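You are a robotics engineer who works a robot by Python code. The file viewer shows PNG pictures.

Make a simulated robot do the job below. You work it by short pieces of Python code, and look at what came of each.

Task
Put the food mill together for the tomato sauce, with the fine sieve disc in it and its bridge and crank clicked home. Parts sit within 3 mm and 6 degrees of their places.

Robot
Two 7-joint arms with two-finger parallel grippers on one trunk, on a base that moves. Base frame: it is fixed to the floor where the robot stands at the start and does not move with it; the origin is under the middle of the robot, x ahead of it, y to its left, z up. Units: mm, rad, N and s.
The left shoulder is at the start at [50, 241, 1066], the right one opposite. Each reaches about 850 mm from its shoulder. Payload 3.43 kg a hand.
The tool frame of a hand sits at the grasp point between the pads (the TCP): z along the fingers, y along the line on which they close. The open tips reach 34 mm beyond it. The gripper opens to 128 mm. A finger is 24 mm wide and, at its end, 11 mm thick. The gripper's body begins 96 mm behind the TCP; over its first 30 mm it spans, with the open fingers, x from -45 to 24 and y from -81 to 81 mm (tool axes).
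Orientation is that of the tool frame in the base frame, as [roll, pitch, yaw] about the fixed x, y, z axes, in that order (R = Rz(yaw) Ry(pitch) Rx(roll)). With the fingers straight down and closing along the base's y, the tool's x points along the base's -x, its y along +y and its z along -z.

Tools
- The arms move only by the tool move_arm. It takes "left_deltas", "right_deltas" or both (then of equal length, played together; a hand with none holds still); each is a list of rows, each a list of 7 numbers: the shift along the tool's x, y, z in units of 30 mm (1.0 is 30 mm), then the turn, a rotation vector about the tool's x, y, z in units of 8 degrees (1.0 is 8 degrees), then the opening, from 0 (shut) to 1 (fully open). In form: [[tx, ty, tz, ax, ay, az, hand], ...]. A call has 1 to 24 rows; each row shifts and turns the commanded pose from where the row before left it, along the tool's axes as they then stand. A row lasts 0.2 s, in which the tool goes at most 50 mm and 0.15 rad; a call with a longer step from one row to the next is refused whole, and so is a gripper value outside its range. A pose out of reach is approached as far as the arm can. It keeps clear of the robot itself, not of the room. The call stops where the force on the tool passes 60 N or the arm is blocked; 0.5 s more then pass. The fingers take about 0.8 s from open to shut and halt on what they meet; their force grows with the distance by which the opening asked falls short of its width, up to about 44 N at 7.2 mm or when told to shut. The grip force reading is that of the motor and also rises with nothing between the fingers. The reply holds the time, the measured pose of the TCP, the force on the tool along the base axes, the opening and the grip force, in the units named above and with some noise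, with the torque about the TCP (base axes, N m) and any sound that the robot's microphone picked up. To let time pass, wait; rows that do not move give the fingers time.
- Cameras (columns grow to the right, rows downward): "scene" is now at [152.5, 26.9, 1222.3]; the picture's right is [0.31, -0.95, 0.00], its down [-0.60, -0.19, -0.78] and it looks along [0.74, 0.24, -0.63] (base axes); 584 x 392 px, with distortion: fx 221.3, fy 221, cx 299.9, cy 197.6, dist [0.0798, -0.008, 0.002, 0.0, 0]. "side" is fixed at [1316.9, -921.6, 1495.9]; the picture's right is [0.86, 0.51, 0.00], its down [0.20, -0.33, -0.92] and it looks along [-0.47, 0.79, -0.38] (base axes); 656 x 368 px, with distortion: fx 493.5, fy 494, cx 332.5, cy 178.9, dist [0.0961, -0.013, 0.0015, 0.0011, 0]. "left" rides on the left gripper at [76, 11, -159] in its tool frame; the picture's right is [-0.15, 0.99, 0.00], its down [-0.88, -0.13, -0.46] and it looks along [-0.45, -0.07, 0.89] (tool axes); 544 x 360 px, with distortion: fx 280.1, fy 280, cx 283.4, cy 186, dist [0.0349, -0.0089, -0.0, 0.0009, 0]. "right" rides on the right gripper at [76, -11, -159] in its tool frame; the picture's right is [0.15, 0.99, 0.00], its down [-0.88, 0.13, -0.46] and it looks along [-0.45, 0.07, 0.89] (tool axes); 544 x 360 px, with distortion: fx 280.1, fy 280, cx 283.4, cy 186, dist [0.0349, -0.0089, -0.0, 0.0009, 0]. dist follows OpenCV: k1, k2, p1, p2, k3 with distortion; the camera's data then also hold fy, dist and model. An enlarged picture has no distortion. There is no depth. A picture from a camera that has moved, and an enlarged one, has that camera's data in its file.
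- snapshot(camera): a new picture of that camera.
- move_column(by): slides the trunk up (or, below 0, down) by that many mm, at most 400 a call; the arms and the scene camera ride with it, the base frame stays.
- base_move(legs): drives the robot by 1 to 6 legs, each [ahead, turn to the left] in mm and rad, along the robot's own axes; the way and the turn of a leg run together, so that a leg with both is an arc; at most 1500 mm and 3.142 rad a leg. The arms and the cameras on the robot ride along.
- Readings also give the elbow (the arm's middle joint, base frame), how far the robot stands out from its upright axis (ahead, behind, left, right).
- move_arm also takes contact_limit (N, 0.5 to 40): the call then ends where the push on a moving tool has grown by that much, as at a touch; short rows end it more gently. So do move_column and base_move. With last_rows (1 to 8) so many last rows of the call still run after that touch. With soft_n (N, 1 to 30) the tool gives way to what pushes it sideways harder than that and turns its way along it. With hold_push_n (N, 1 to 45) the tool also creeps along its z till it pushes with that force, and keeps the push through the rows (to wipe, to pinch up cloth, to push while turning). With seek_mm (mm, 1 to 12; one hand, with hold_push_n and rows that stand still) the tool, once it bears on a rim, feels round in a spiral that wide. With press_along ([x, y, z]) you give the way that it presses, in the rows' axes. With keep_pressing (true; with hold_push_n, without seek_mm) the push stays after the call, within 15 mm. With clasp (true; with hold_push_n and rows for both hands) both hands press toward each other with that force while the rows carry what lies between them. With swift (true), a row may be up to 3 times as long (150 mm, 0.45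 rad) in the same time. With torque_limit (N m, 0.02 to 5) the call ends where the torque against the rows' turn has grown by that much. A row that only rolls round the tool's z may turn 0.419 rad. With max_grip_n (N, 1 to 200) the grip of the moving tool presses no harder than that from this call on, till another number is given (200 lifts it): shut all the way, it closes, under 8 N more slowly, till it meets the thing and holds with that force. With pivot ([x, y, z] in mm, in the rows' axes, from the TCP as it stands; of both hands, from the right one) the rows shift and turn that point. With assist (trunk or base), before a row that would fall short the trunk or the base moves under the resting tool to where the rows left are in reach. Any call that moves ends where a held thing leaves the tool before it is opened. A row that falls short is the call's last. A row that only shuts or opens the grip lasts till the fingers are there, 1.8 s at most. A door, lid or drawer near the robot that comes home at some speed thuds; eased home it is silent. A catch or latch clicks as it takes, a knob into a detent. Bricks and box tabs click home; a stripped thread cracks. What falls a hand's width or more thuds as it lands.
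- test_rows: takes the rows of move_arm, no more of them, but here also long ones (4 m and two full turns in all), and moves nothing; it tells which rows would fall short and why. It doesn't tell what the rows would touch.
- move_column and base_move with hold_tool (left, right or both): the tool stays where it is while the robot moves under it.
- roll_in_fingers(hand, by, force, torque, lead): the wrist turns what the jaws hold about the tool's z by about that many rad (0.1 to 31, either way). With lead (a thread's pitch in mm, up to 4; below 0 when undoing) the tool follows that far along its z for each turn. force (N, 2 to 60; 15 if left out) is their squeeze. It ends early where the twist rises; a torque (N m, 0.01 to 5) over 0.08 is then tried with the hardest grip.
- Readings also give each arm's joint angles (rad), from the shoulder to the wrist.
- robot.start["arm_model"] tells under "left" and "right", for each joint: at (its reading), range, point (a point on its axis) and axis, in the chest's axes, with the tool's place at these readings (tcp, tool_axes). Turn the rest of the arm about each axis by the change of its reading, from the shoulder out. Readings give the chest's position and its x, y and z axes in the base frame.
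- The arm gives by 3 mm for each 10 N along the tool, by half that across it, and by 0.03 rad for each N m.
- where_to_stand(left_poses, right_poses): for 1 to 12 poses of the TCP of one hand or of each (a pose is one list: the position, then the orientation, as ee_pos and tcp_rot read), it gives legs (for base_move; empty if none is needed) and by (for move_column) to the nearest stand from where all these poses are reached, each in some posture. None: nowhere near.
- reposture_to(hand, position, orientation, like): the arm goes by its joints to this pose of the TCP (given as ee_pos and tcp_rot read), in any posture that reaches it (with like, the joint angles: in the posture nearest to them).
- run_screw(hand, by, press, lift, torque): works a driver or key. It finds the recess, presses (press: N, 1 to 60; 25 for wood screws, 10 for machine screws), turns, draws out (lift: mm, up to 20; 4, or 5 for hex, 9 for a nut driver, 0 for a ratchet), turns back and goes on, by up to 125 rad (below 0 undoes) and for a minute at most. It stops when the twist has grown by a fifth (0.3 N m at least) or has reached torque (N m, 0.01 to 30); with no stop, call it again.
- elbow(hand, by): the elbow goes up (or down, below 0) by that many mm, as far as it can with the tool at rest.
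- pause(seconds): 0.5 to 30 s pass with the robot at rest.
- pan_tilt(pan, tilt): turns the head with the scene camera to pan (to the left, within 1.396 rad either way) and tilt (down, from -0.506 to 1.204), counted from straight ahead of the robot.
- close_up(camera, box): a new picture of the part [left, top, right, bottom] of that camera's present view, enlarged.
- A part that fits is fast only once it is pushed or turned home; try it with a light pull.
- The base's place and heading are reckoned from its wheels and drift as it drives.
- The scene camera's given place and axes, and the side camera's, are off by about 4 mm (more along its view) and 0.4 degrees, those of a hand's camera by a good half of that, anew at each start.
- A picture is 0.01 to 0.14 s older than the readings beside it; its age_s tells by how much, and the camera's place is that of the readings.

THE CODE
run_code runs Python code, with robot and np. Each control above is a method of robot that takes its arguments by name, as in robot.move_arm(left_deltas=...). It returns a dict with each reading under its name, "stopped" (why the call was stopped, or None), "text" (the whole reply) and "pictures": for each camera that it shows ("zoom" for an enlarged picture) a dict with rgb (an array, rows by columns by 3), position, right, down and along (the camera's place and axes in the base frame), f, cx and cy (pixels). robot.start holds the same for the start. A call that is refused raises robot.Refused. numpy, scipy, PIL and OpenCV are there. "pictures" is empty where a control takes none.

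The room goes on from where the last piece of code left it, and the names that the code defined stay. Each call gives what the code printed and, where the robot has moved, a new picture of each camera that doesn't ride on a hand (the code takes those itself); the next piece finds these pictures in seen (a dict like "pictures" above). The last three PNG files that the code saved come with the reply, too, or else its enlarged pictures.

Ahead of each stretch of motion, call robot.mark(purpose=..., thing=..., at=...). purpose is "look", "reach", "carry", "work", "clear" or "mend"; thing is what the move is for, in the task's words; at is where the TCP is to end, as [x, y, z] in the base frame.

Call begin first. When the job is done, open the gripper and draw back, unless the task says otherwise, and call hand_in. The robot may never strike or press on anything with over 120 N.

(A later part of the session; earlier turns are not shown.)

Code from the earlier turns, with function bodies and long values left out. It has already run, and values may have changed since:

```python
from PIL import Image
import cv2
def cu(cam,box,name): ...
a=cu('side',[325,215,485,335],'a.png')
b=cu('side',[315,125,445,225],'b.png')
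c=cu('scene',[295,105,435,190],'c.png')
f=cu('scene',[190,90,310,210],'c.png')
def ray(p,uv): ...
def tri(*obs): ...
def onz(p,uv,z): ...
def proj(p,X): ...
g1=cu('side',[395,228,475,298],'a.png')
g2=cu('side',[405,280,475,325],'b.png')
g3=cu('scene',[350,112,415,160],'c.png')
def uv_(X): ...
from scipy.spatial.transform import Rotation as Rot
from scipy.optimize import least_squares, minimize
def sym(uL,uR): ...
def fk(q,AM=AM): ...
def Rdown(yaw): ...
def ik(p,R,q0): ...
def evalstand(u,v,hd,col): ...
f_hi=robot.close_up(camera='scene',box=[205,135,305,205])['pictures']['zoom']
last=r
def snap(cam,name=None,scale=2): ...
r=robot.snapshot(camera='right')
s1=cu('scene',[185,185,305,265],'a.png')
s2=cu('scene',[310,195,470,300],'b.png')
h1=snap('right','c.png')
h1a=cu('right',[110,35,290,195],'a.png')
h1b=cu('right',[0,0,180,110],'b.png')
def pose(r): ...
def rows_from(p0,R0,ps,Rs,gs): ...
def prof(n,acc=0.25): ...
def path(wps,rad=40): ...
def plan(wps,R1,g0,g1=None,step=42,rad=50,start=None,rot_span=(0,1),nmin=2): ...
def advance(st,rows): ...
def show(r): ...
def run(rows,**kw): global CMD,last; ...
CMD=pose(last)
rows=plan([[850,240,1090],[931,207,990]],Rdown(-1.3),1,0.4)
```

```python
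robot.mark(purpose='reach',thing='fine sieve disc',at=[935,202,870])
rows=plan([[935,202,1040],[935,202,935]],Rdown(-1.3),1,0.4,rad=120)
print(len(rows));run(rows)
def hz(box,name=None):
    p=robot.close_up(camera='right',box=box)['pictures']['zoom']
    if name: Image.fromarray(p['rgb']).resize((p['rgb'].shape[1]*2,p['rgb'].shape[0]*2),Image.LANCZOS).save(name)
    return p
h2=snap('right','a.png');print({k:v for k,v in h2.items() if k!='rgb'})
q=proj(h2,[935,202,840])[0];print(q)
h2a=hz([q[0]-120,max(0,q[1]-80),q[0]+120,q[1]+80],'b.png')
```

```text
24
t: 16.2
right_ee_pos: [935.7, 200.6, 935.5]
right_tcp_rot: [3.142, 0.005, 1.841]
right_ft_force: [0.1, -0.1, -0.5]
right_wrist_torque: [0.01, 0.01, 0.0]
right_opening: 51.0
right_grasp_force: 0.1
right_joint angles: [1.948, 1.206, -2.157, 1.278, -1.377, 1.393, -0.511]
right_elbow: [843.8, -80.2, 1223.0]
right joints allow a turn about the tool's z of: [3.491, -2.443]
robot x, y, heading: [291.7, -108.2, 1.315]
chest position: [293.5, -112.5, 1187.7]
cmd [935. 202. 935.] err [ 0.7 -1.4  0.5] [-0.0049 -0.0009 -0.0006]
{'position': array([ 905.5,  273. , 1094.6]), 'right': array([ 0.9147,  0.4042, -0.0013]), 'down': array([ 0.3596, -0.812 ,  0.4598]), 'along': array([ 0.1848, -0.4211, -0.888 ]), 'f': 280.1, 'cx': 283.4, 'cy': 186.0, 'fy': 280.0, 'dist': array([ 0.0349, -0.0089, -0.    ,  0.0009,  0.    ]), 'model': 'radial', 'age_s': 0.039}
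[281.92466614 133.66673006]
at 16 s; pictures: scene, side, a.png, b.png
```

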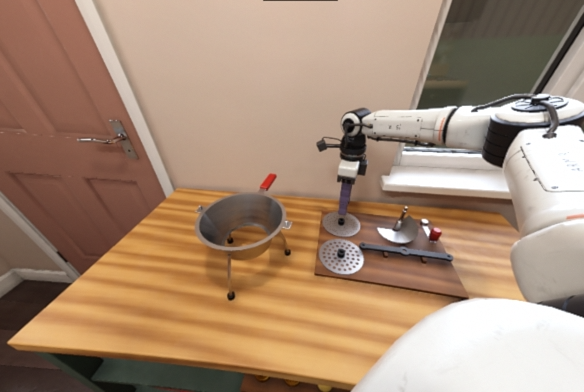

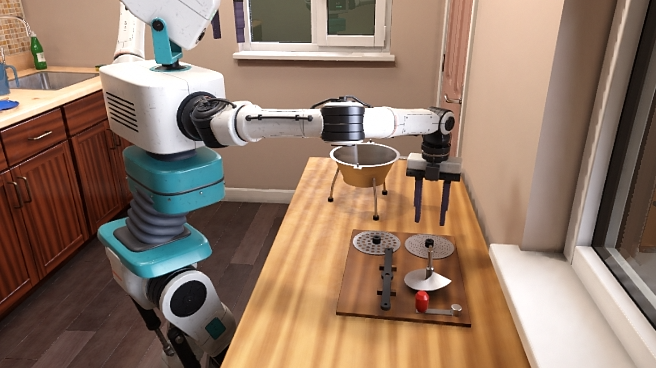

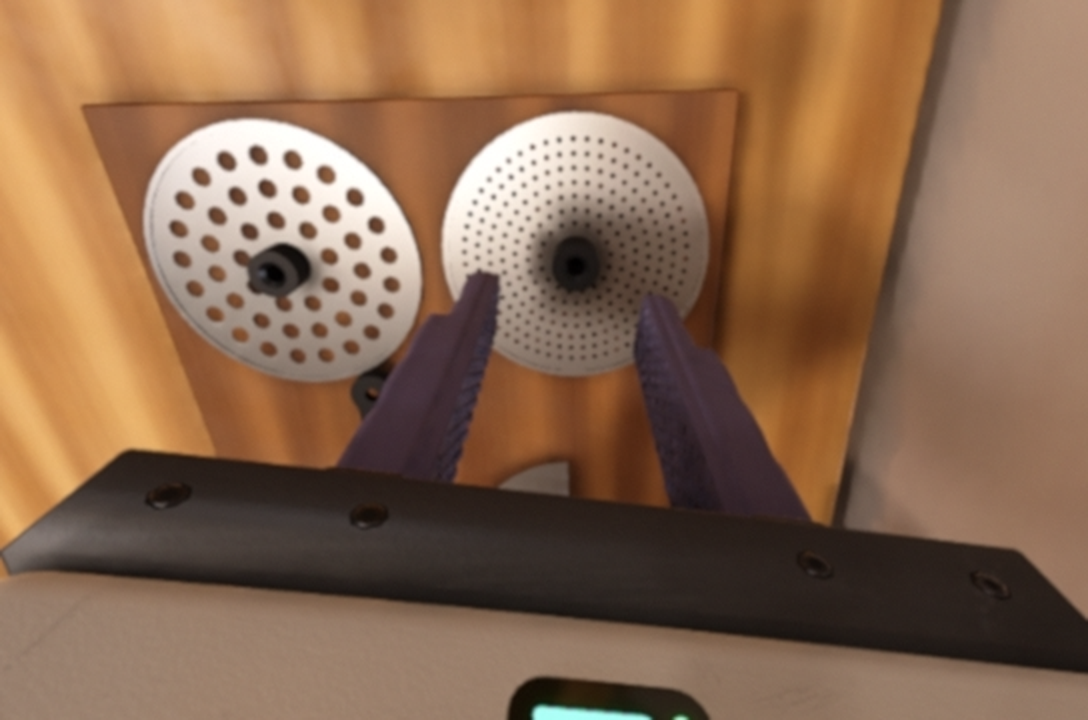

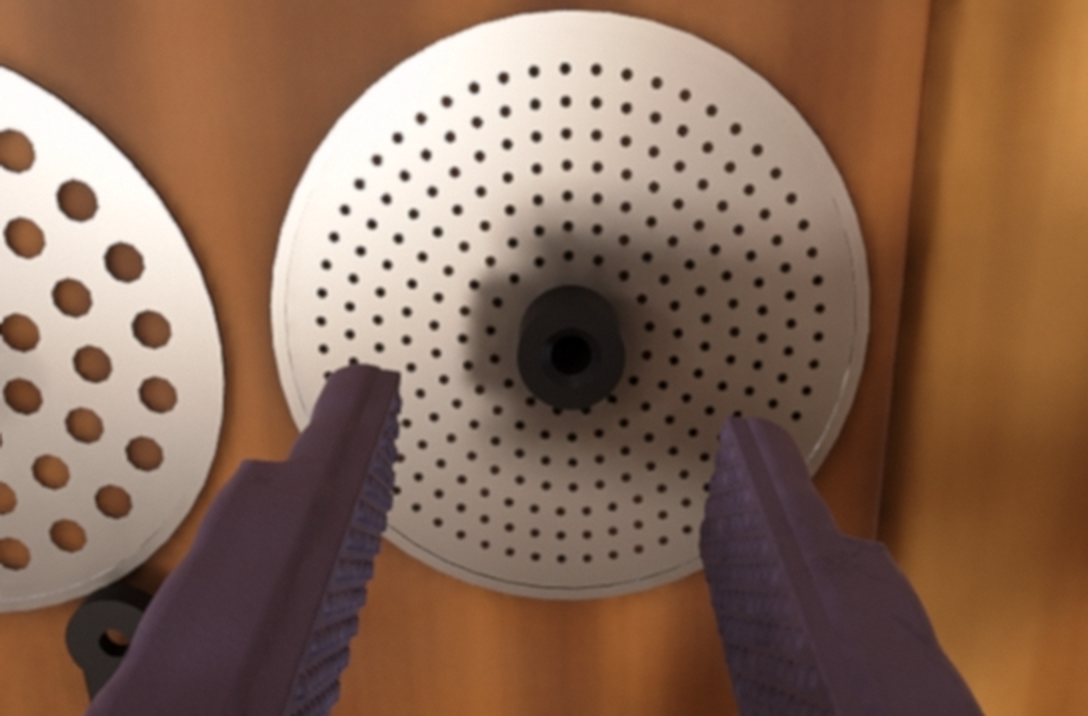

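```python
print('c1',tri((h1b,(508,36)),(h2,(82/2-.25,105/2-.25))))
print('c3',tri((h1b,(197,290)),(h2,(738/2-.25,89/2-.25))))
print('hub',tri((h1b,(155,131)),(h2a,(571/2-.25,355/2-.25))))
def zz(cam,X,w,name=None,up=2):
    p=robot.snapshot(camera=cam)['pictures'][cam]
    q=proj(p,X)[0] if len(X)==3 else np.array(X,float)
    H,W=p['rgb'].shape[:2];hh=w*H/W
    q=np.clip(q,[w/2,hh/2],[W-w/2,H-hh/2])
    z=robot.close_up(camera=cam,box=[float(q[0]-w/2),float(q[1]-hh/2),float(q[0]+w/2),float(q[1]+hh/2)])['pictures']['zoom']
    if name: save(z,name,up)
    return z
def save(p,name,up=2,pts=None,gamma=1):
    im=p['rgb']
    if gamma!=1: im=(255*(im/255.)**gamma).astype(np.uint8)
    im=np.array(Image.fromarray(im).resize((im.shape[1]*up,im.shape[0]*up),Image.LANCZOS))
    if pts is not None:
        for q in pts: cv2.circle(im,(int(round((q[0]+.5)*up-.5)),int(round((q[1]+.5)*up-.5))),1,(0,255,0),-1)
    Image.fromarray(im).save(name)
def U(x,y,up=2): return ((x+.5)/up-.5,(y+.5)/up-.5)
d2=zz('side',(428,232),130,'a.png');pose2=pose(last)
s3=zz('scene',(343,213),100,'b.png')
s4=zz('scene',(410,237),110,'c.png')
```

```text
c1 (array([718.7, 176.2, 822.9]), [1.9, 1.9])
c3 (array([973.5, 296.4, 822.3]), [2.6, 2.6])
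hub (array([940.4, 202.5, 841.4]), [2.4, 2.4])
at 16 s; pictures: a.png, b.png, c.png
```

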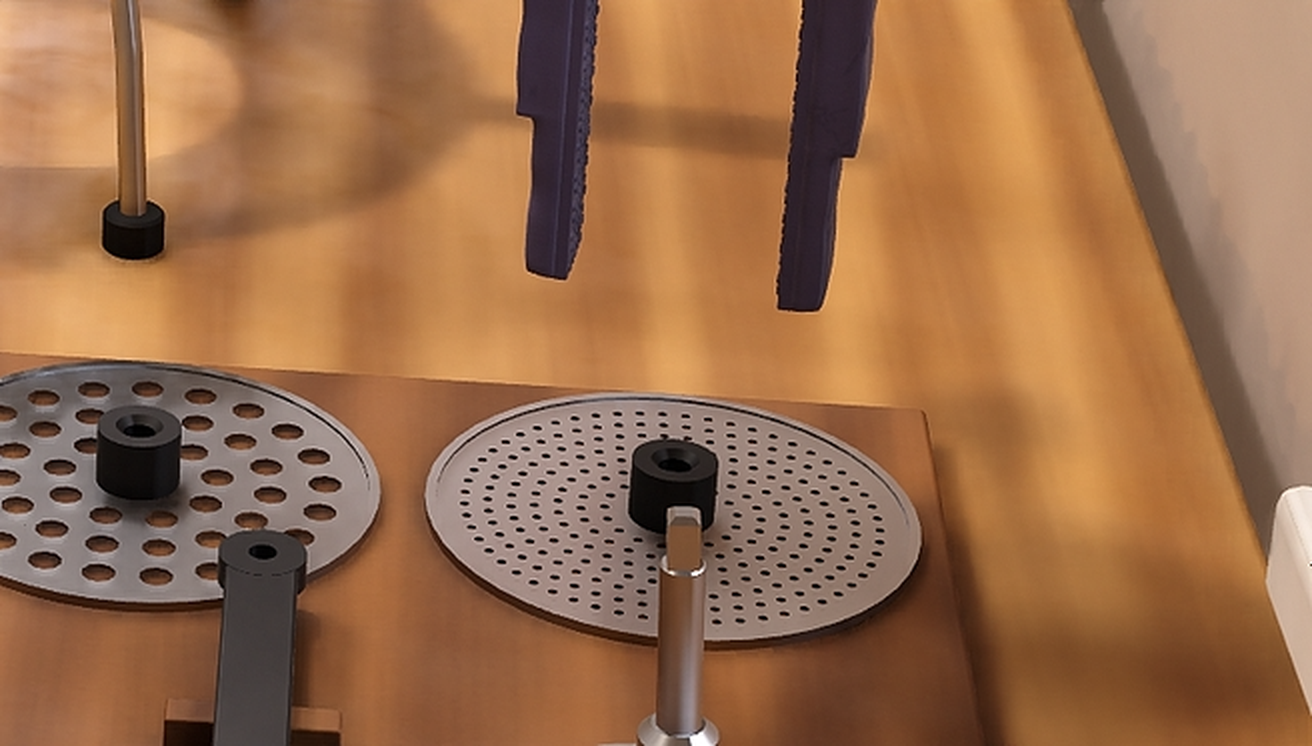

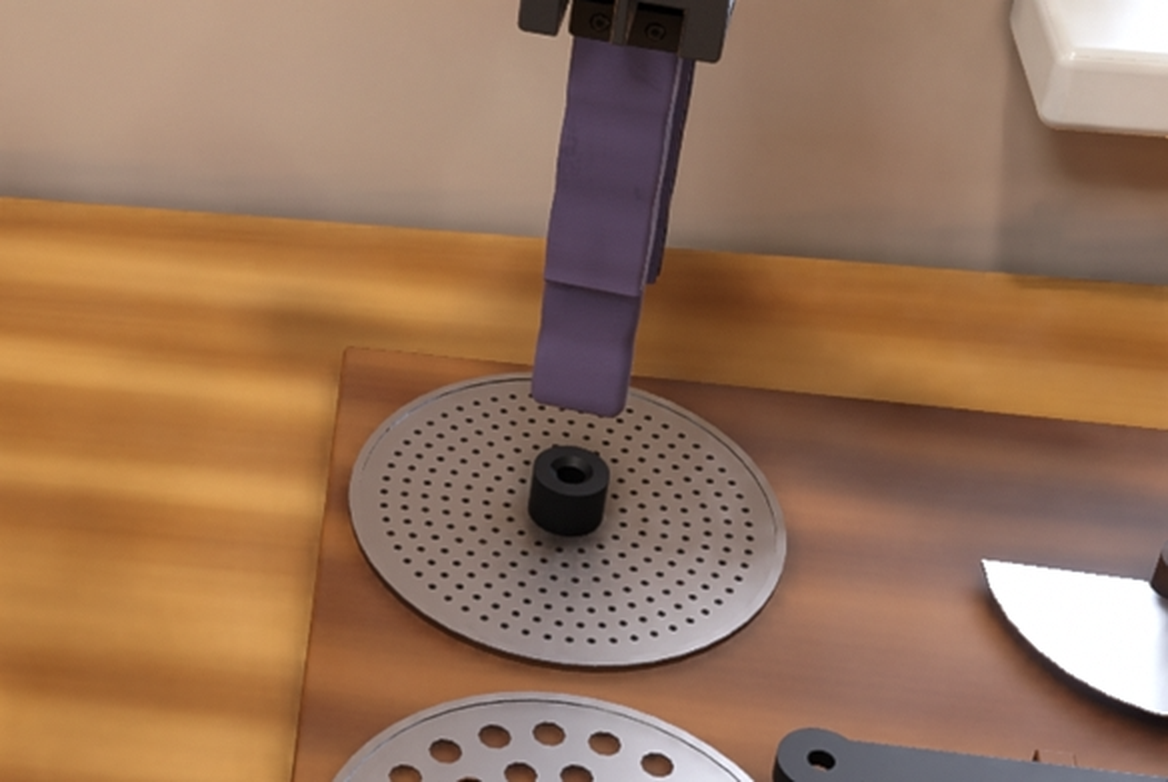

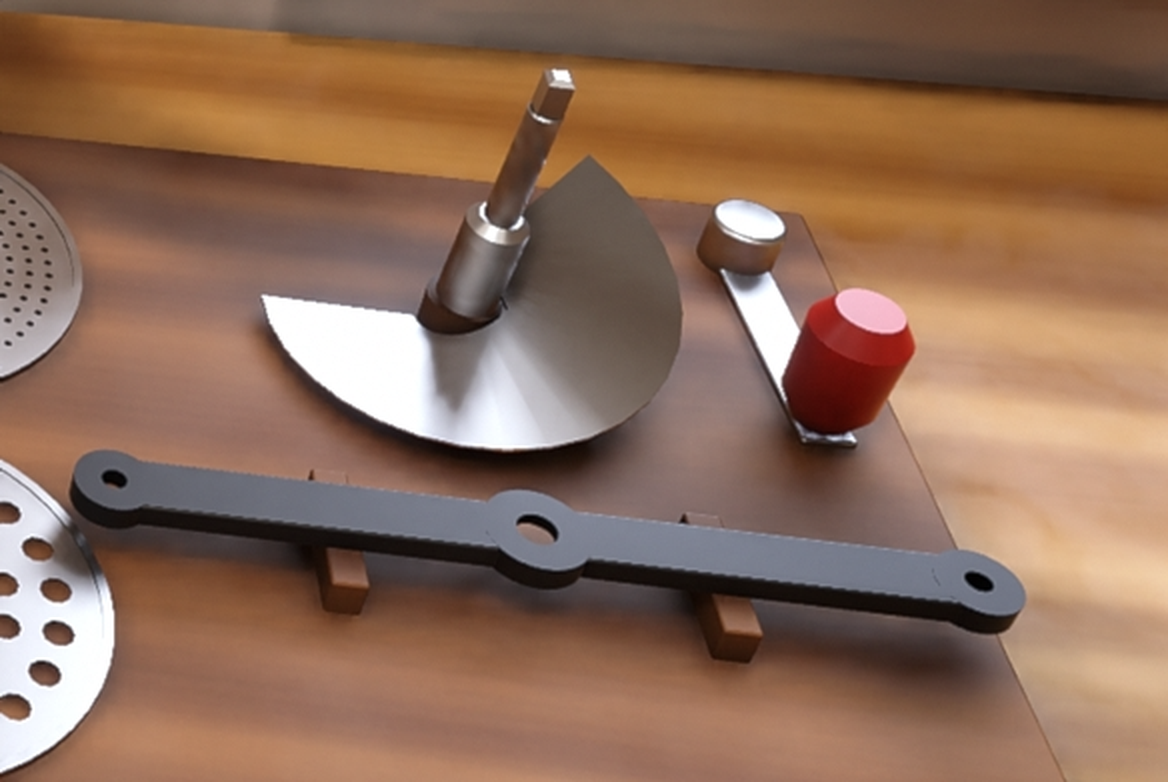

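```python
OBS=[]  # (pic, group, old?, pointname, uv, sigma_mm, toolpose, opening)
def ob(p,g,old,d,sig=0.6,tp=None,op=None):
    for n,uv in d.items(): OBS.append((p,g,old,n,np.array(uv,float),sig,tp,op))
ob(a,'side',1,{'fine':(405,79),'coarse':(240,69),'shaft':(408,97),'bL':(279,108),'bM':(273,186),'bR':(268,278),'knob':(381,243),'chub':(486,284),'c1':(166,46),'c2':(113,303),'c3':(483,66),'c4':(531,336),'btip':(472,205)},1.0)
ob(c,'scene',1,{'fine':(126,166),'coarse':(157,244),'shaft':(343,73),'bL':(226,219),'bM':(357,213),'bR':(487,209),'knob':(442,143),'chub':(397,142),'c1':(82,319),'c2':(556,295),'c3':(43,158),'btip':(349,121)},1.0)
ob(b,'side',1,{'pinL':(294,53),'pinR':(246,142)},1.0);ob(f,'scene',1,{'pinL':(146,100),'pinR':(421,102)},1.0)
ob(f_hi,'scene',1,{'pinL':(75,144),'pinR':(490,148)},.7)
ob(g1,'side',1,{'fine':(299.5,69),'shaft':(305,95),'bL':(83,116),'bM':(75,249),'btip':(415,279),'knob':(258,347)})
ob(g2,'side',1,{'knob':(183,113),'chub':(462,222),'btip':(425,9)})
ob(g3,'scene',1,{'shaft':(246,50),'btip':(255,144),'knob':(436,187),'bM':(271,321),'bR':(520,313),'bL':(18,331),'blow':(74,256)})
ob(s1,'scene',0,{'pinR':(491,175),'pinL':(72,99)})
ob(s2,'scene',0,{'fine':(120,91),'coarse':(120,212),'c1':(18,295),'c3':(47,53),'c2':(571,369)},1.0)
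ob(s3,'scene',0,{'fine':U(571,469),'c3':U(345,346),'bL':U(821,760),'blow':U(981,560)},.4)
ob(s4,'scene',0,{'shaft':U(559,76),'btip':U(589,155),'blow':U(261,295),'bL':U(114,478),'bM':U(537,528),'bR':U(979,581),'knob':U(871,311),'chub':U(750,221),'c4':U(802,213)},.4)
ob(d2,'side',1,{'fine':U(676,460),'coarse':U(139,425),'c3':U(925,409),'bL':U(263,551),'shaft':U(685,513)},.4)
ob(h1a,'hand',0,{'pinR':(175,42),'pinL':(353,324)},1.0)
ob(h1b,'hand',0,{'fine':(155,131),'c1':(508,36),'c3':(197,290),'pinR':(468,167)},.8)
ob(h2,'hand',0,{'c1':U(82,105),'c3':U(738,89),'coarse':U(272,274)},.5)
ob(h2a,'hand',0,{'fine':U(571,355),'bL':U(116,642)},.3)
ob(d2,'side',1,{'S--':U(518,113),'S-+':U(855,155),'T--':U(547,276),'T-+':U(800,310)},.5,pose2,51)
ob(s3,'scene',0,{'S+-':U(545,279),'S--':U(642,295)},.5,pose2,51)
ob(h2a,'hand',0,{'S+-':U(242,462),'S++':U(886,543),'T+-':U(366,366),'T++':U(755,419)},.5,pose2,51)
def corr(p,g,old,C):
    M=np.array([p['right'],p['down'],p['along']],float).T;o=np.array(p['position'],float)
    u_,_,v_=np.linalg.svd(M);M=u_@v_
    x=C[g];o=o+M@x[:3];M=M@Rot.from_rotvec(x[3:]).as_matrix()
    if old:
        Rz=Rot.from_rotvec([C['T'][4],C['T'][5],C['T'][3]]).as_matrix();o=Rz@(o-[800,200,900])+[800,200,900]+C['T'][:3]
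    q=dict(p);q.update(position=o,right=M[:,0],down=M[:,1],along=M[:,2]);return q
def ba(verbose=True):
    global CAL,PT,FP
    names=sorted({o[3] for o in OBS if o[6] is None or o[3][0]=='@'})
    def unpack(x):
        C={'hand':x[0:6],'scene':x[6:12],'side':x[12:18],'T':x[18:24]}
        return C,x[24:30],{n:x[30+3*i:33+3*i] for i,n in enumerate(names)}
    sig=np.r_[[2.5]*3,[.004]*3,[4,4,6],[.007]*3,[4,4,6],[.007]*3,[100,100,1.5,1,.002,.002],[.7,4,8,1.5,1,.7]]
    mu=np.r_[np.zeros(24),[11.7,16,-3,10,5.5,33.5]]
    def res(x):
        C,fp,pt=unpack(x);out=[];cache={}
        for p,g,old,n,uv,s,tp,op in OBS:
            if id(p) not in cache: cache[id(p)]=corr(p,g,old,C)
            q=cache[id(p)]
            if tp is None:X=pt[n]
            elif n[0]=='@': X=tp[0]+tp[1]@pt[n]
            else:
                k=fp[:3] if n[0]=='S' else fp[3:];sx=1 if n[1]=='+' else -1;sy=1 if n[2]=='+' else -1
                X=tp[0]+tp[1]@np.array([sx*k[0],sy*(op/2+k[1]),k[2]])
            dep=(X-q['position'])@q['along']
            out.append((proj(q,X)[0]-uv)*dep/q['f']/s)
        return np.r_[np.concatenate(out),(x[:30]-mu)/sig]
    x0=np.r_[mu,np.concatenate([PT.get(n,[0,0,30] if n[0]=='@' else [850,150,900]) for n in names])]
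    r=least_squares(res,x0,loss='soft_l1',f_scale=2,x_scale='jac')
    CAL,FP,PT=unpack(r.x);sd=np.sqrt(np.diag(np.linalg.pinv(r.jac.T@r.jac)))
    if verbose:
        for k,v in CAL.items():print(k,v[:3].round(1),v[3:].round(4))
        print('finger',FP.round(1),'cost',r.cost,len(r.fun))
        for i,n in enumerate(names):print(n,PT[n].round(1),sd[30+3*i:33+3*i].round(1))
        e=r.fun[:-30].reshape(-1,2)
        print([(o[1],o[3],(x*o[5]).round(1).tolist()) for o,x in zip(OBS,e) if np.abs(x).max()>2])
PT={};np.set_printoptions(suppress=True);ba()
```

```text
hand [-0.9  2.1  1.1] [-0.0039 -0.0051  0.0052]
scene [-1.5  4.2 10.8] [ 0.0009  0.0105 -0.0108]
side [  2.1   7.2 -11.5] [ 0.0024 -0.0405 -0.012 ]
T [-4.9 39.6 -1.3] [ 0.0246  0.0032 -0.0012]
finger [ 11.9  15.9 -11.   11.3   5.8  33.3] cost 150.3886717840398 216
bL [871.4 102.4 850.1] [0.4 0.4 0.9]
bM [919.4   1.7 849.7] [0.8 0.8 1.1]
bR [ 967.5 -100.3  849.2] [1.3 1.  1.4]
blow [980.7  94.2 838.3] [2.2 0.7 1.9]
btip [1061.3   24.3  872.3] [0.8 0.9 1.1]
c1 [721.1 177.8 828.4] [0.6 0.6 1.2]
c2 [ 878.4 -153.7  827.6] [1.4 1.3 1.5]
c3 [972.  294.1 830.5] [0.5 0.6 1.1]
c4 [1129.1  -38.2  831.6] [1.2 1.1 1.4]
chub [1091.6  -23.9  847.7] [0.9 1.  1.2]
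coarse [813.9 145.  848.5] [0.5 0.5 1. ]
fine [938.4 202.6 848.8] [0.3 0.4 1. ]
knob [1028.6  -57.7  876.1] [0.9 0.9 1.2]
pinL [ 621.   451.9 1002.3] [1.1 1.3 1.6]
pinR [ 694.8  246.4 1001.1] [0.7 0.6 1.3]
shaft [1003.6   37.6  934. ] [0.7 0.7 1. ]
[('scene', 'fine', [-0.1, 3.1]), ('scene', 'coarse', [3.9, 1.1]), ('scene', 'chub', [-3.1, -1.7]), ('scene', 'c1', [5.2, 2.1]), ('scene', 'c3', [-4.6, 1.0]), ('scene', 'btip', [-2.9, -0.9]), ('scene', 'pinR', [4.3, 0.1]), ('scene', 'pinL', [-0.8, 4.6]), ('scene', 'pinR', [2.9, 3.0]), ('scene', 'btip', [-2.5, -0.8]), ('scene', 'knob', [-1.5, -1.2]), ('scene', 'bM', [1.5, 0.1]), ('scene', 'bL', [2.3, 0.8]), ('scene', 'blow', [-1.4, -0.4]), ('scene', 'pinR', [-0.5, -2.5]), ('scene', 'pinL', [1.4, -2.9])]
at 16 s; pictures: none, as the robot has not moved
```

```python
def corr(p,g,old,C):
    M=np.array([p['right'],p['down'],p['along']],float).T;o=np.array(p['position'],float)
    u_,_,v_=np.linalg.svd(M);M=u_@v_
    x=C[g];o=o+M@x[:3];M=M@Rot.from_rotvec(x[3:]).as_matrix()
    if old:
        Rz=Rot.from_rotvec([C['T'][4],C['T'][5],C['T'][3]]).as_matrix();o=Rz@(o-[800,200,900])+[800,200,900]+C['T'][:3];M=Rz@M
    q=dict(p);q.update(position=o,right=M[:,0],down=M[:,1],along=M[:,2]);return q
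ba()
H_=lambda p:corr(p,'hand',0,CAL)
S_=lambda p:corr(p,'scene',0,CAL)
D_=lambda p:corr(p,'side',1,CAL)
```

```text
hand [-1.4  1.7  0.2] [-0.0039 -0.002   0.0035]
scene [2.4 0.5 9.7] [-0.0038  0.0046 -0.006 ]
side [1.6 0.9 2.6] [-0.0015 -0.005   0.0021]
T [-12.5  17.    0.7] [0.0353 0.0004 0.0002]
finger [ 12.1  16.  -10.8  11.8   5.9  33.5] cost 27.752936894364396 216
bL [871.2 102.3 849.4] [0.3 0.4 0.9]
bM [918.6   1.4 849.3] [0.7 0.6 1. ]
bR [965.9 -99.8 849.4] [1.  0.8 1.3]
blow [981.6  94.9 836. ] [2.  0.6 1.8]
btip [1060.5   25.5  871. ] [0.7 0.7 1. ]
c1 [720.4 177.4 827.4] [0.5 0.5 1.1]
c2 [ 877.7 -154.5  828.4] [1.2 1.1 1.4]
c3 [972.2 295.3 828.8] [0.4 0.5 1.1]
c4 [1128.   -37.5  829.5] [1.1 0.9 1.3]
chub [1090.7  -22.9  846.1] [0.8 0.8 1.1]
coarse [813.6 144.8 847.7] [0.4 0.5 1. ]
fine [938.3 203.1 847.8] [0.3 0.4 0.9]
knob [1027.5  -56.9  875.3] [0.8 0.8 1.1]
pinL [ 620.7  454.9 1000. ] [1.  1.2 1.5]
pinR [ 695.2  245.3 1000.1] [0.7 0.5 1.2]
shaft [1002.8   38.   933.5] [0.6 0.6 1. ]
[]
at 16 s; pictures: none, as the robot has not moved
```

```python
robot.mark(purpose='reach',thing='fine sieve disc',at=[938.3,203.1,867.5])
run(plan([[938.1,203.5,900],[938.1,203.5,867.5]],Rdown(-1.3),0.4,0.3,step=22))
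h3=zz('right',[938,203,845],200,'a.png');d3=zz('side',(428,238),110,'b.png');pose3=pose(last)
```

```text
t: 17.6
right_ee_pos: [937.6, 201.6, 869.5]
right_tcp_rot: [-3.137, -0.003, 1.84]
right_ft_force: [0.3, 0.1, -0.9]
right_wrist_torque: [-0.01, 0.01, 0.01]
right_opening: 40.1
right_grasp_force: 0.1
right_joint angles: [1.775, 1.173, -2.159, 1.22, -1.344, 1.227, -0.543]
right_elbow: [843.3, -67.2, 1204.0]
right joints allow a turn about the tool's z of: [3.491, -2.443]
robot x, y, heading: [291.7, -108.2, 1.315]
chest position: [293.6, -112.5, 1187.7]
cmd [938.1 203.5 867.5] err [-0.5 -1.9  2. ] [ 0.0017  0.0052 -0.0016]
at 18 s; pictures: scene, side, a.png, b.png
```

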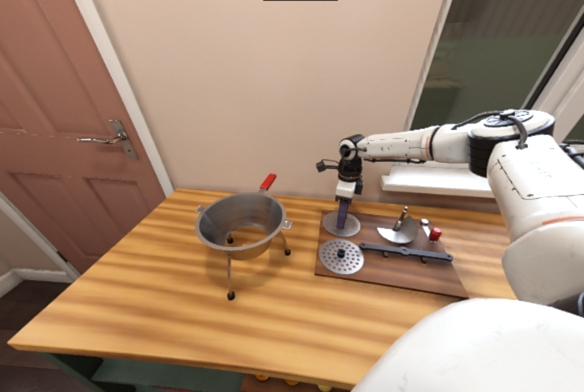

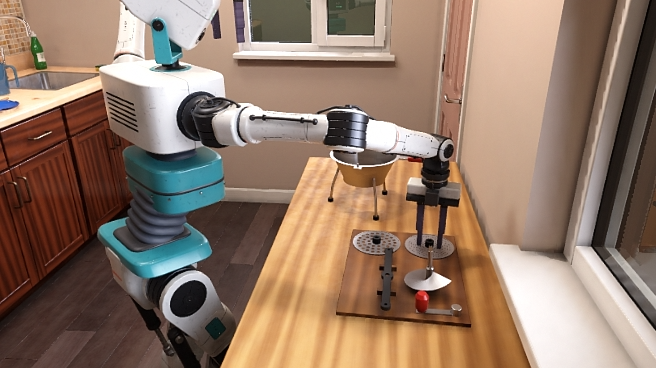

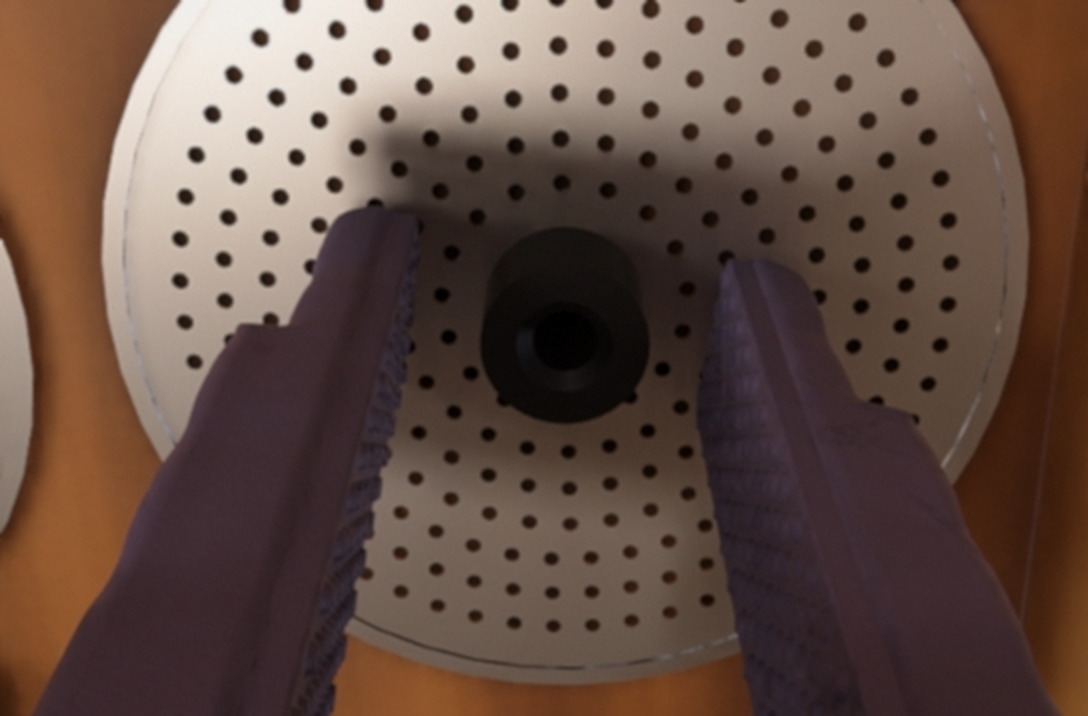

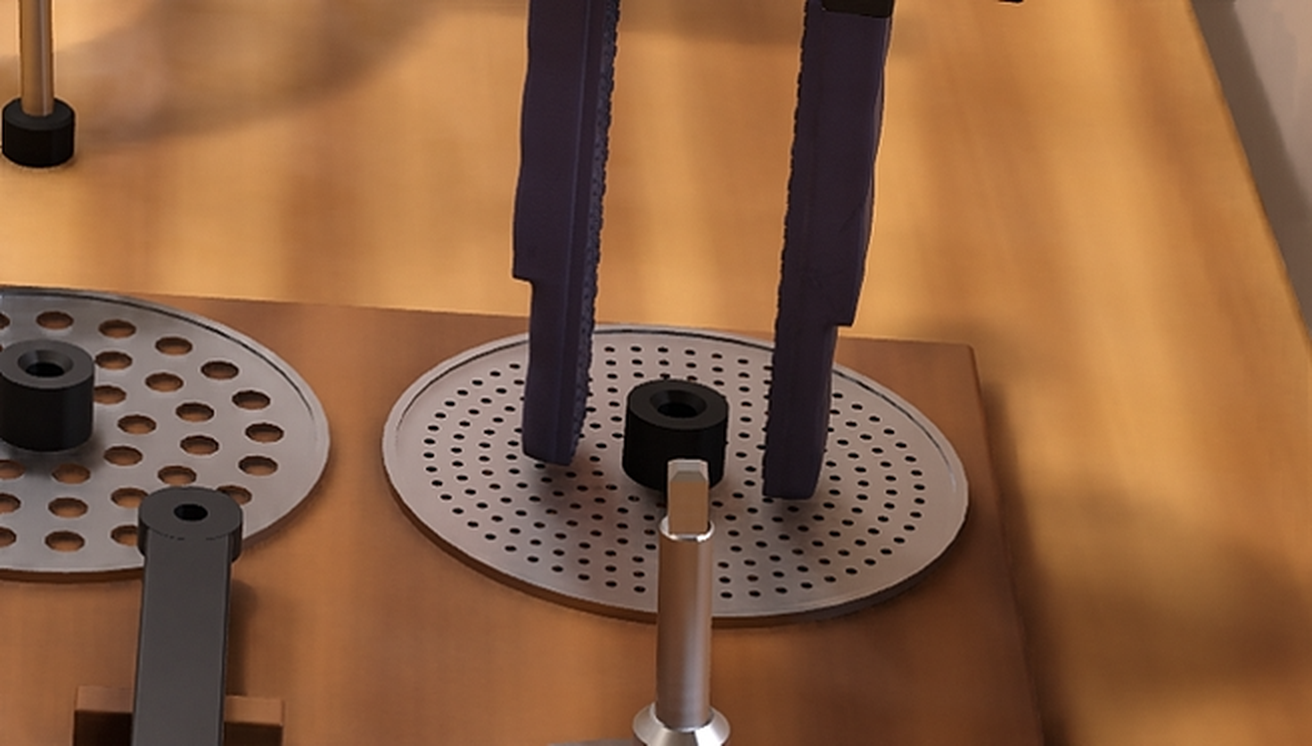

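```python
run([[0.03,0,0.04,0,0,0,0.24],[0,0,0,0,0,0,0.0]])
h4=zz('right',[938,203,845],280,'a.png');pose4=pose(last)
```

```text
t: 18.5
right_ee_pos: [939.1, 203.4, 868.5]
right_tcp_rot: [-3.137, -0.003, 1.838]
right_ft_force: [0.0, -0.5, 0.4]
right_wrist_torque: [0.04, 0.04, 0.03]
right_opening: 20.6
right_grasp_force: 43.7
right_joint angles: [1.77, 1.166, -2.159, 1.213, -1.34, 1.223, -0.545]
right_elbow: [842.1, -66.0, 1202.9]
right joints allow a turn about the tool's z of: [3.491, -2.443]
robot x, y, heading: [291.7, -108.2, 1.315]
chest position: [293.6, -112.4, 1187.6]
cmd [937.9 204.4 866.3] err [ 1.2 -1.   2.2] [ 0.0017  0.0052 -0.0036]
at 19 s; pictures: scene, side, a.png
```

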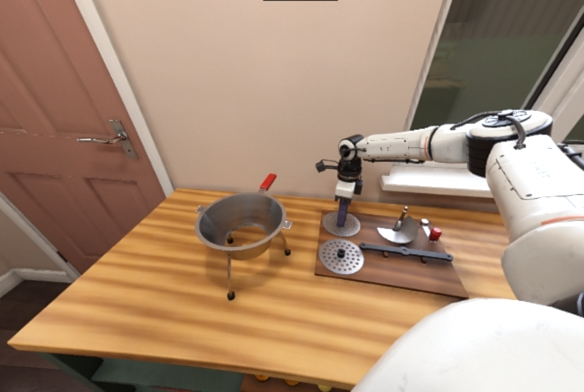

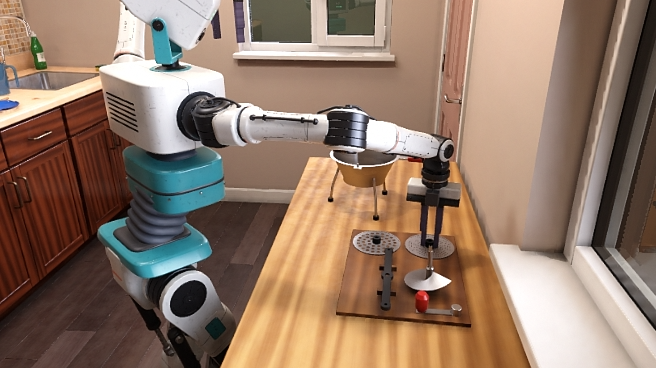

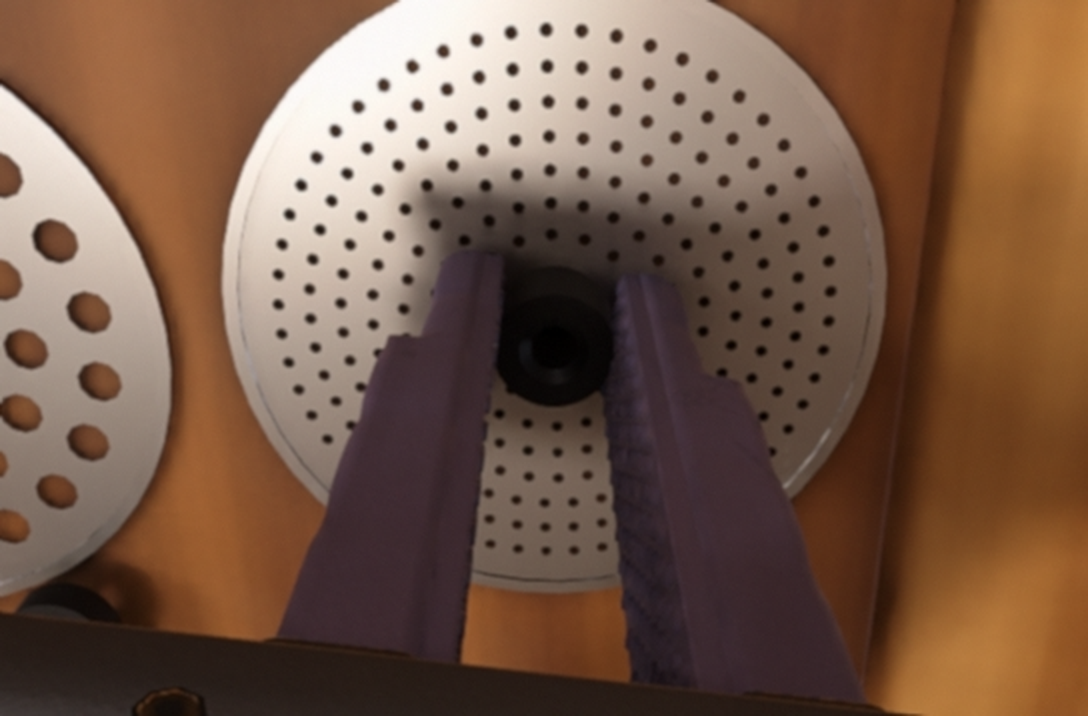

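```python
ob(h3,'hand',0,{'fine':U(565,346)},.3)
ob(h3,'hand',0,{'S+-':U(239,326),'S++':U(910,414)},.5,pose3,40.1)
ob(d3,'side',1,{'S--':U(513,276),'S-+':U(853,324)},.5,pose3,40.1)
ob(d3,'side',1,{'fine':U(677,403)},.4)
B=(PT['pinL']+PT['pinR'])/2;print(B)
robot.mark(purpose='carry',thing='fine sieve disc',at=[float(B[0]),float(B[1]),945])
rows=plan([[938,204,930],[900,222,1085],[B[0],B[1],1075],[B[0],B[1],1045]],Rdown(-1.3),0,rad=60)
print(len(rows),robot.test_rows(right_deltas=rows)['text']);run(rows)
h5=snap('right','a.png');pose5=pose(last)
s5=zz('scene',(243,215),120,'b.png');d5=zz('side',(366,150),110,'c.png')
```

```text
[ 657.94749797  350.07525988 1000.08542688]
16 every row is in reach
t: 22.2
right_ee_pos: [657.5, 349.3, 1046.6]
right_tcp_rot: [-3.137, -0.003, 1.838]
right_ft_force: [-0.4, -0.7, -1.1]
right_wrist_torque: [-0.03, 0.03, 0.01]
right_opening: 20.6
right_grasp_force: 43.7
right_joint angles: [1.976, 0.628, -1.911, 1.365, -1.23, 1.546, 0.15]
right_elbow: [763.4, 66.2, 1285.0]
right joints allow a turn about the tool's z of: [2.967, -3.142]
robot x, y, heading: [291.7, -108.3, 1.315]
chest position: [293.5, -112.4, 1187.8]
cmd [ 657.9  350.1 1045. ] err [-0.4 -0.8  1.6] [ 0.0017  0.0052 -0.0036]
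at 22 s; pictures: scene, side, a.png, b.png, c.png
```

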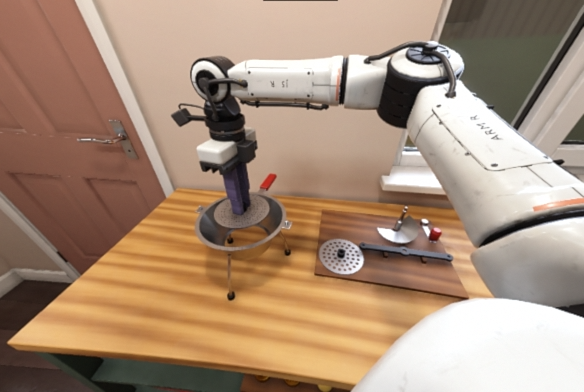

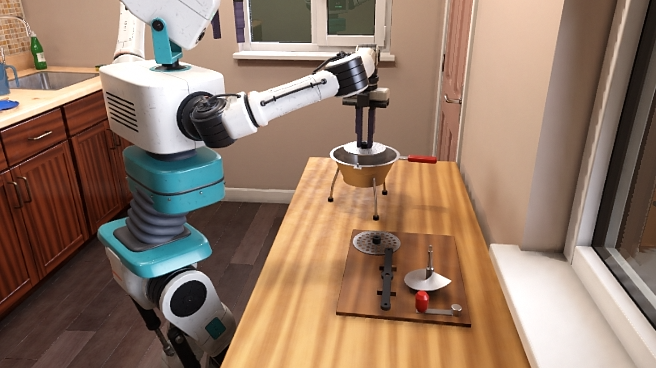

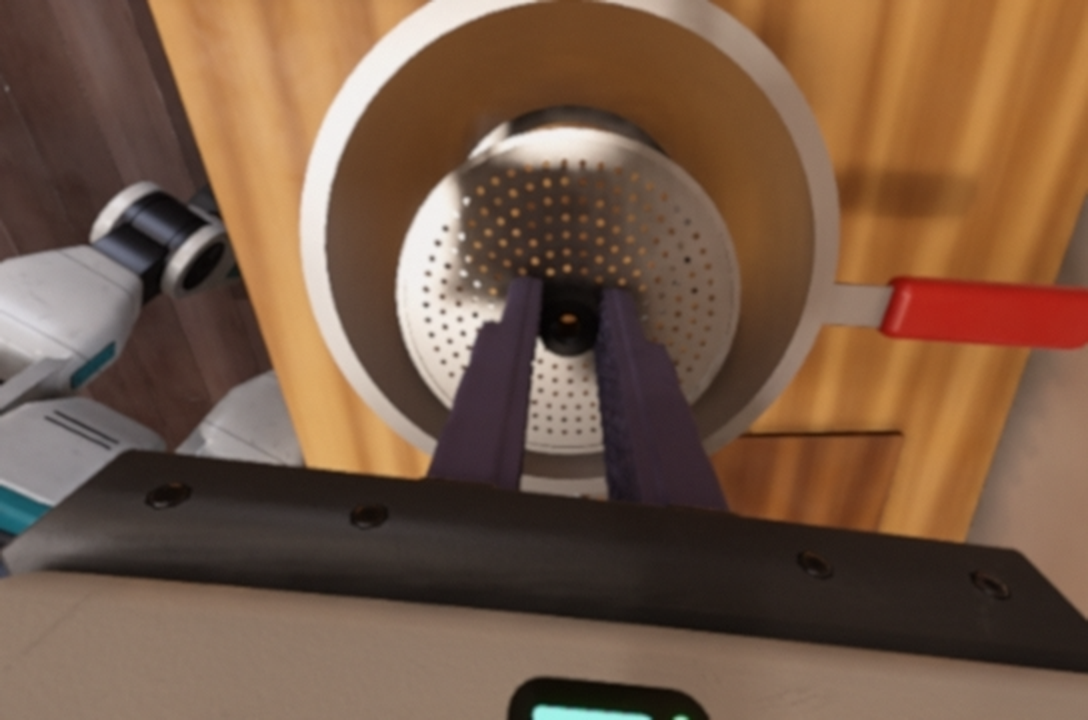

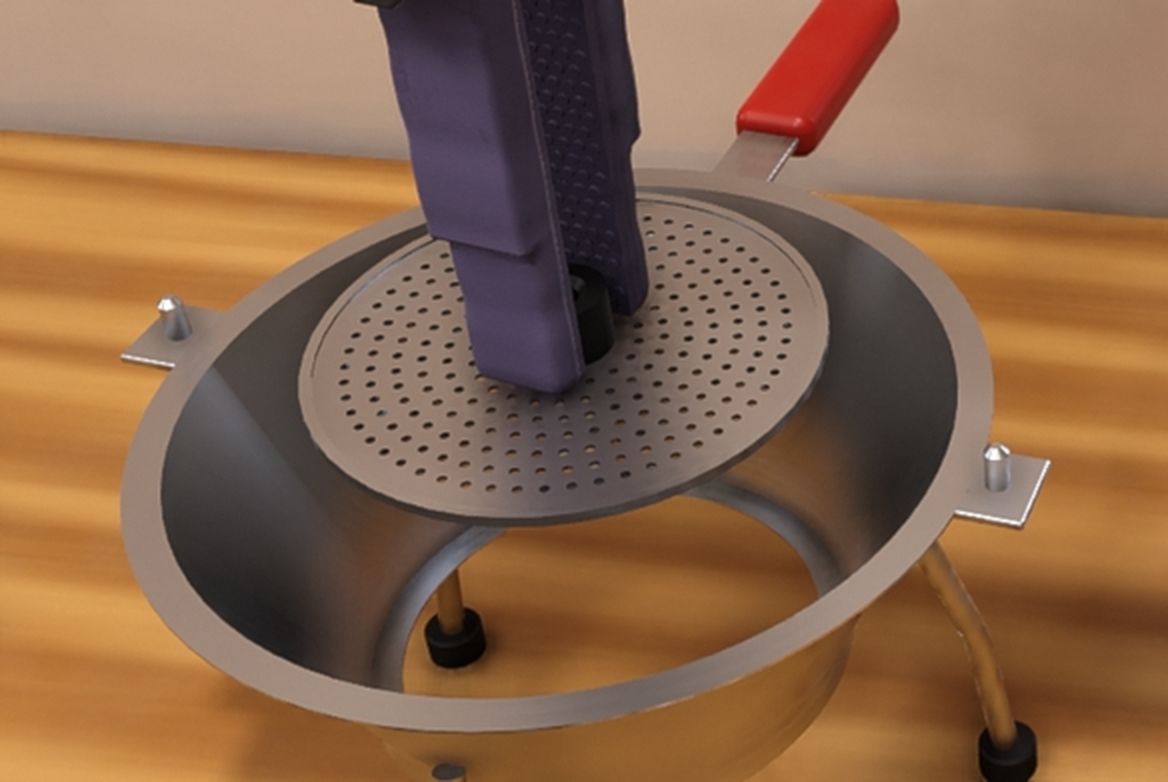

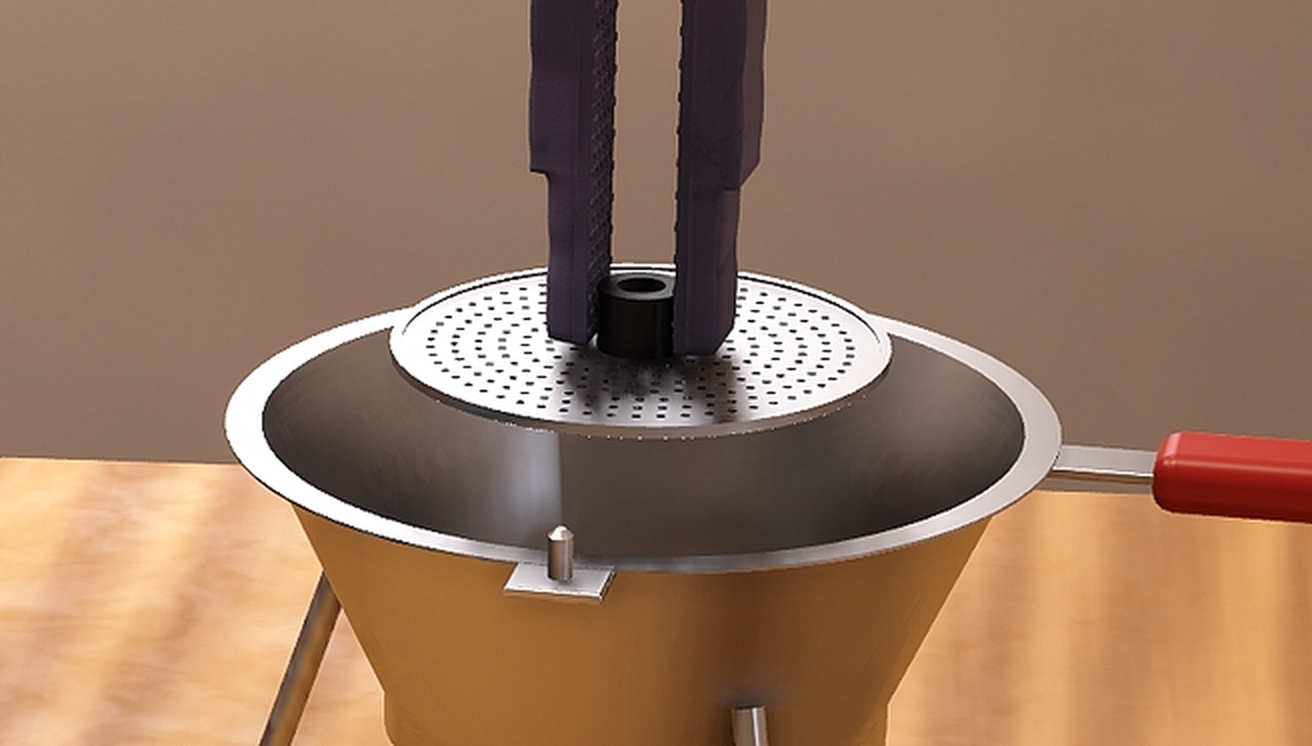

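```python
ob(s5,'scene',0,{'pinL':U(169,299),'pinR':U(998,448)},.4)
ob(d5,'side',1,{'pinR':U(561,527)},.4)
ob(s5,'scene',0,{'S+-':U(432,238),'S--':U(523,257)},.5,pose5,20.6)
ob(d5,'side',1,{'S--':U(530,171),'S-+':U(741,189)},.5,pose5,20.6)
ba()
from scipy.ndimage import map_coordinates, gaussian_filter
def edges(p,c,r,ang,w=2.0,R=np.eye(3)):
    im=gaussian_filter(p['rgb'].astype(float),(0.7,0.7,0));out=[];H,W=im.shape[:2]
    for t in np.radians(ang):
        e=R@np.array([np.cos(t),np.sin(t),0]);tg=R@np.array([-np.sin(t),np.cos(t),0])
        X=np.array(c)+r*e;q,q2=proj(p,[X,X+tg]);T=(q2-q)/np.linalg.norm(q2-q);N=np.array([-T[1],T[0]])
        wp=w*p['f']/((X-p['position'])@p['along'])
        s=np.arange(-wp,wp,.2);xy=q+s[:,None]*N
        if xy.min()<1 or xy[:,0].max()>W-2 or xy[:,1].max()>H-2:continue
        v=np.stack([map_coordinates(im[...,k],[xy[:,1],xy[:,0]],order=1) for k in range(3)],1)
        g=gaussian_filter(np.linalg.norm(np.gradient(v,axis=0),axis=1),2.5);i=g.argmax()
        if 1<i<len(s)-2 and g[i]>1.0: out.append(xy[i])
    return np.array(out)
def fitc(p,c,r,ang,w=2.0,name=None,fixr=False):
    c=np.array(c,float)
    for ww in (w,w*.6):
        E=edges(p,c,r,ang,ww);X=np.array([onz(p,e,c[2]) for e in E])
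        s=least_squares(lambda x:np.r_[np.linalg.norm(X[:,:2]-x[:2],axis=1)-(r if fixr else x[2])],[c[0],c[1],r],loss='cauchy',f_scale=.3)
        c[:2]=s.x[:2];r=s.x[2]
    if name: save(p,name,pts=E)
    return c.round(2),round(r,2),len(E),round(np.median(np.abs(s.fun)),2)
A=np.arange(0,360,3)
for z in (986,988):
  for n,p in [('h5',H_(h5)),('s5',S_(s5)),('d5',D_(d5)),('h1a',H_(h1a))]:
    print(n,fitc(p,[B[0],B[1],z],101,A,3),fitc(p,[B[0],B[1],z],92,A,3))
for n,p in [('h5',H_(h5)),('s5',S_(s5)),('d5',D_(d5))]:
    print(n,fitc(p,[657,349,1010.5],60,A,3))
for z in (905,910):
  print(fitc(H_(h1a),[B[0],B[1],z],54,A,3,'a.png'),fitc(S_(s1),[B[0],B[1],z],54,np.arange(-20,130,3),3,'b.png'))
```

```text
hand [-2.4  1.6 -0.5] [-0.0048  0.0002  0.0047]
scene [ 1.3 -0.9  6.9] [-0.0056  0.0053 -0.0049]
side [ 1.8  2.1 -1.9] [-0.0002 -0.0051  0.0024]
T [-13.6  16.7   0.6] [0.0354 0.0008 0.0008]
finger [ 12.   16.2 -10.6  11.8   6.   33.6] cost 42.43242588743007 242
bL [870.7 101.9 849.2] [0.3 0.3 0.9]
bM [918.3   0.6 849. ] [0.6 0.5 1. ]
bR [ 965.8 -101.1  848.9] [0.9 0.6 1.1]
blow [981.4  94.4 835.7] [2.  0.5 1.8]
btip [1060.7   24.6  870.6] [0.5 0.6 0.9]
c1 [719.8 177.5 827.2] [0.5 0.5 1. ]
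c2 [ 877.2 -156.   827.9] [1.1 0.8 1.3]
c3 [972.  295.5 828.6] [0.4 0.5 1. ]
c4 [1128.3  -38.7  828.8] [0.9 0.7 1.1]
chub [1091.   -24.1  845.5] [0.6 0.6 1. ]
coarse [812.9 144.6 847.6] [0.4 0.4 0.9]
fine [938.  203.  847.5] [0.2 0.3 0.9]
knob [1027.7  -58.1  874.9] [0.6 0.6 1. ]
pinL [ 619.3  455.6 1001.3] [0.7 1.  1.2]
pinR [ 694.2  245.5 1001.2] [0.4 0.4 0.9]
shaft [1003.    37.2  933.4] [0.5 0.5 0.9]
[('hand', 'pinL', [2.5, 2.0]), ('hand', 'S++', [-1.1, -0.1])]
Traceback (most recent call last):
  File "code18", line 30, in <module>
    print(n,fitc(p,[B[0],B[1],z],101,A,3),fitc(p,[B[0],B[1],z],92,A,3))
                                          ~~~~^^^^^^^^^^^^^^^^^^^^^^^^
  File "code18", line 23, in fitc
    s=least_squares(lambda x:np.r_[np.linalg.norm(X[:,:2]-x[:2],axis=1)-(r if fixr else x[2])],[c[0],c[1],r],loss='cauchy',f_scale=.3)
  File "code18", line 23, in <lambda>
    s=least_squares(lambda x:np.r_[np.linalg.norm(X[:,:2]-x[:2],axis=1)-(r if fixr else x[2])],[c[0],c[1],r],loss='cauchy',f_scale=.3)
                                                  ~^^^^^^
IndexError: too many indices for array: array is 1-dimensional, but 2 were indexed
at 22 s; pictures: none, as the robot has not moved
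```

```python
B=(PT['pinL']+PT['pinR'])/2;print(B)
for q in [(301,230),(327,230),(815,230),(838,230)]: print(np.linalg.norm(onz(H_(h5),U(*q),987)[:2]-B[:2]))
def tf(*a_,**k):
    try:return fitc(*a_,**k)
    except Exception as e:return None
for z in (986,988):
  for n,p in [('h5',H_(h5)),('s5',S_(s5)),('d5',D_(d5)),('h1a',H_(h1a))]:
    print(n,tf(p,[B[0],B[1],z],100,A,4),tf(p,[B[0],B[1],z],91,A,4))
for n,p in [('h5',H_(h5)),('s5',S_(s5)),('d5',D_(d5))]:
    print(n,tf(p,[657,349,1010.5],60,A,4))
for z in (905,910):
  print(tf(H_(h1a),[B[0],B[1],z],54,A,4,'a.png'),tf(S_(s1),[B[0],B[1],z],54,np.arange(-20,130,3),4,'b.png'))
```

```text
[ 656.7434144   350.53964817 1001.21584032]
107.39664965560482
97.64903675520802
97.93805173003037
106.49043787552823
h5 (array([656.31, 350.69, 986.  ]), np.float64(98.34), 94, np.float64(0.05)) None
s5 (array([656.15, 349.93, 986.  ]), np.float64(101.52), 74, np.float64(0.63)) (array([657.29, 352.26, 986.  ]), np.float64(94.46), 54, np.float64(0.37))
d5 (array([656.45, 353.28, 986.  ]), np.float64(101.68), 88, np.float64(0.99)) (array([652.1 , 359.22, 986.  ]), np.float64(97.4), 103, np.float64(0.2))
h1a (array([659.56, 352.43, 986.  ]), np.float64(97.41), 109, np.float64(0.04)) (array([654.77, 349.68, 986.  ]), np.float64(92.13), 38, np.float64(0.33))
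h5 (array([656.04, 351.28, 988.  ]), np.float64(97.45), 94, np.float64(0.07)) None
s5 (array([657.83, 352.88, 988.  ]), np.float64(96.94), 108, np.float64(0.08)) (array([656.01, 349.97, 988.  ]), np.float64(93.77), 56, np.float64(0.43))
d5 (array([654.82, 354.3 , 988.  ]), np.float64(97.01), 106, np.float64(0.21)) (array([654.85, 354.24, 988.  ]), np.float64(96.99), 103, np.float64(0.18))
h1a (array([658.93, 351.96, 988.  ]), np.float64(96.97), 111, np.float64(0.05)) (array([654.16, 349.27, 988.  ]), np.float64(91.72), 38, np.float64(0.33))
h5 (array([ 656.63,  348.6 , 1010.5 ]), np.float64(63.79), 97, np.float64(0.06))
s5 (array([ 658.33,  349.78, 1010.5 ]), np.float64(63.21), 103, np.float64(0.07))
d5 (array([ 657.76,  347.8 , 1010.5 ]), np.float64(61.19), 100, np.float64(0.68))
(array([658.79, 352.19, 905.  ]), np.float64(56.03), 117, np.float64(0.12)) (array([658.34, 353.36, 905.  ]), np.float64(56.01), 46, np.float64(0.09))
(array([657.46, 351.23, 910.  ]), np.float64(55.49), 117, np.float64(0.13)) (array([655.04, 349.24, 910.  ]), np.float64(55.65), 50, np.float64(0.07))
at 22 s; pictures: a.png, b.png
```

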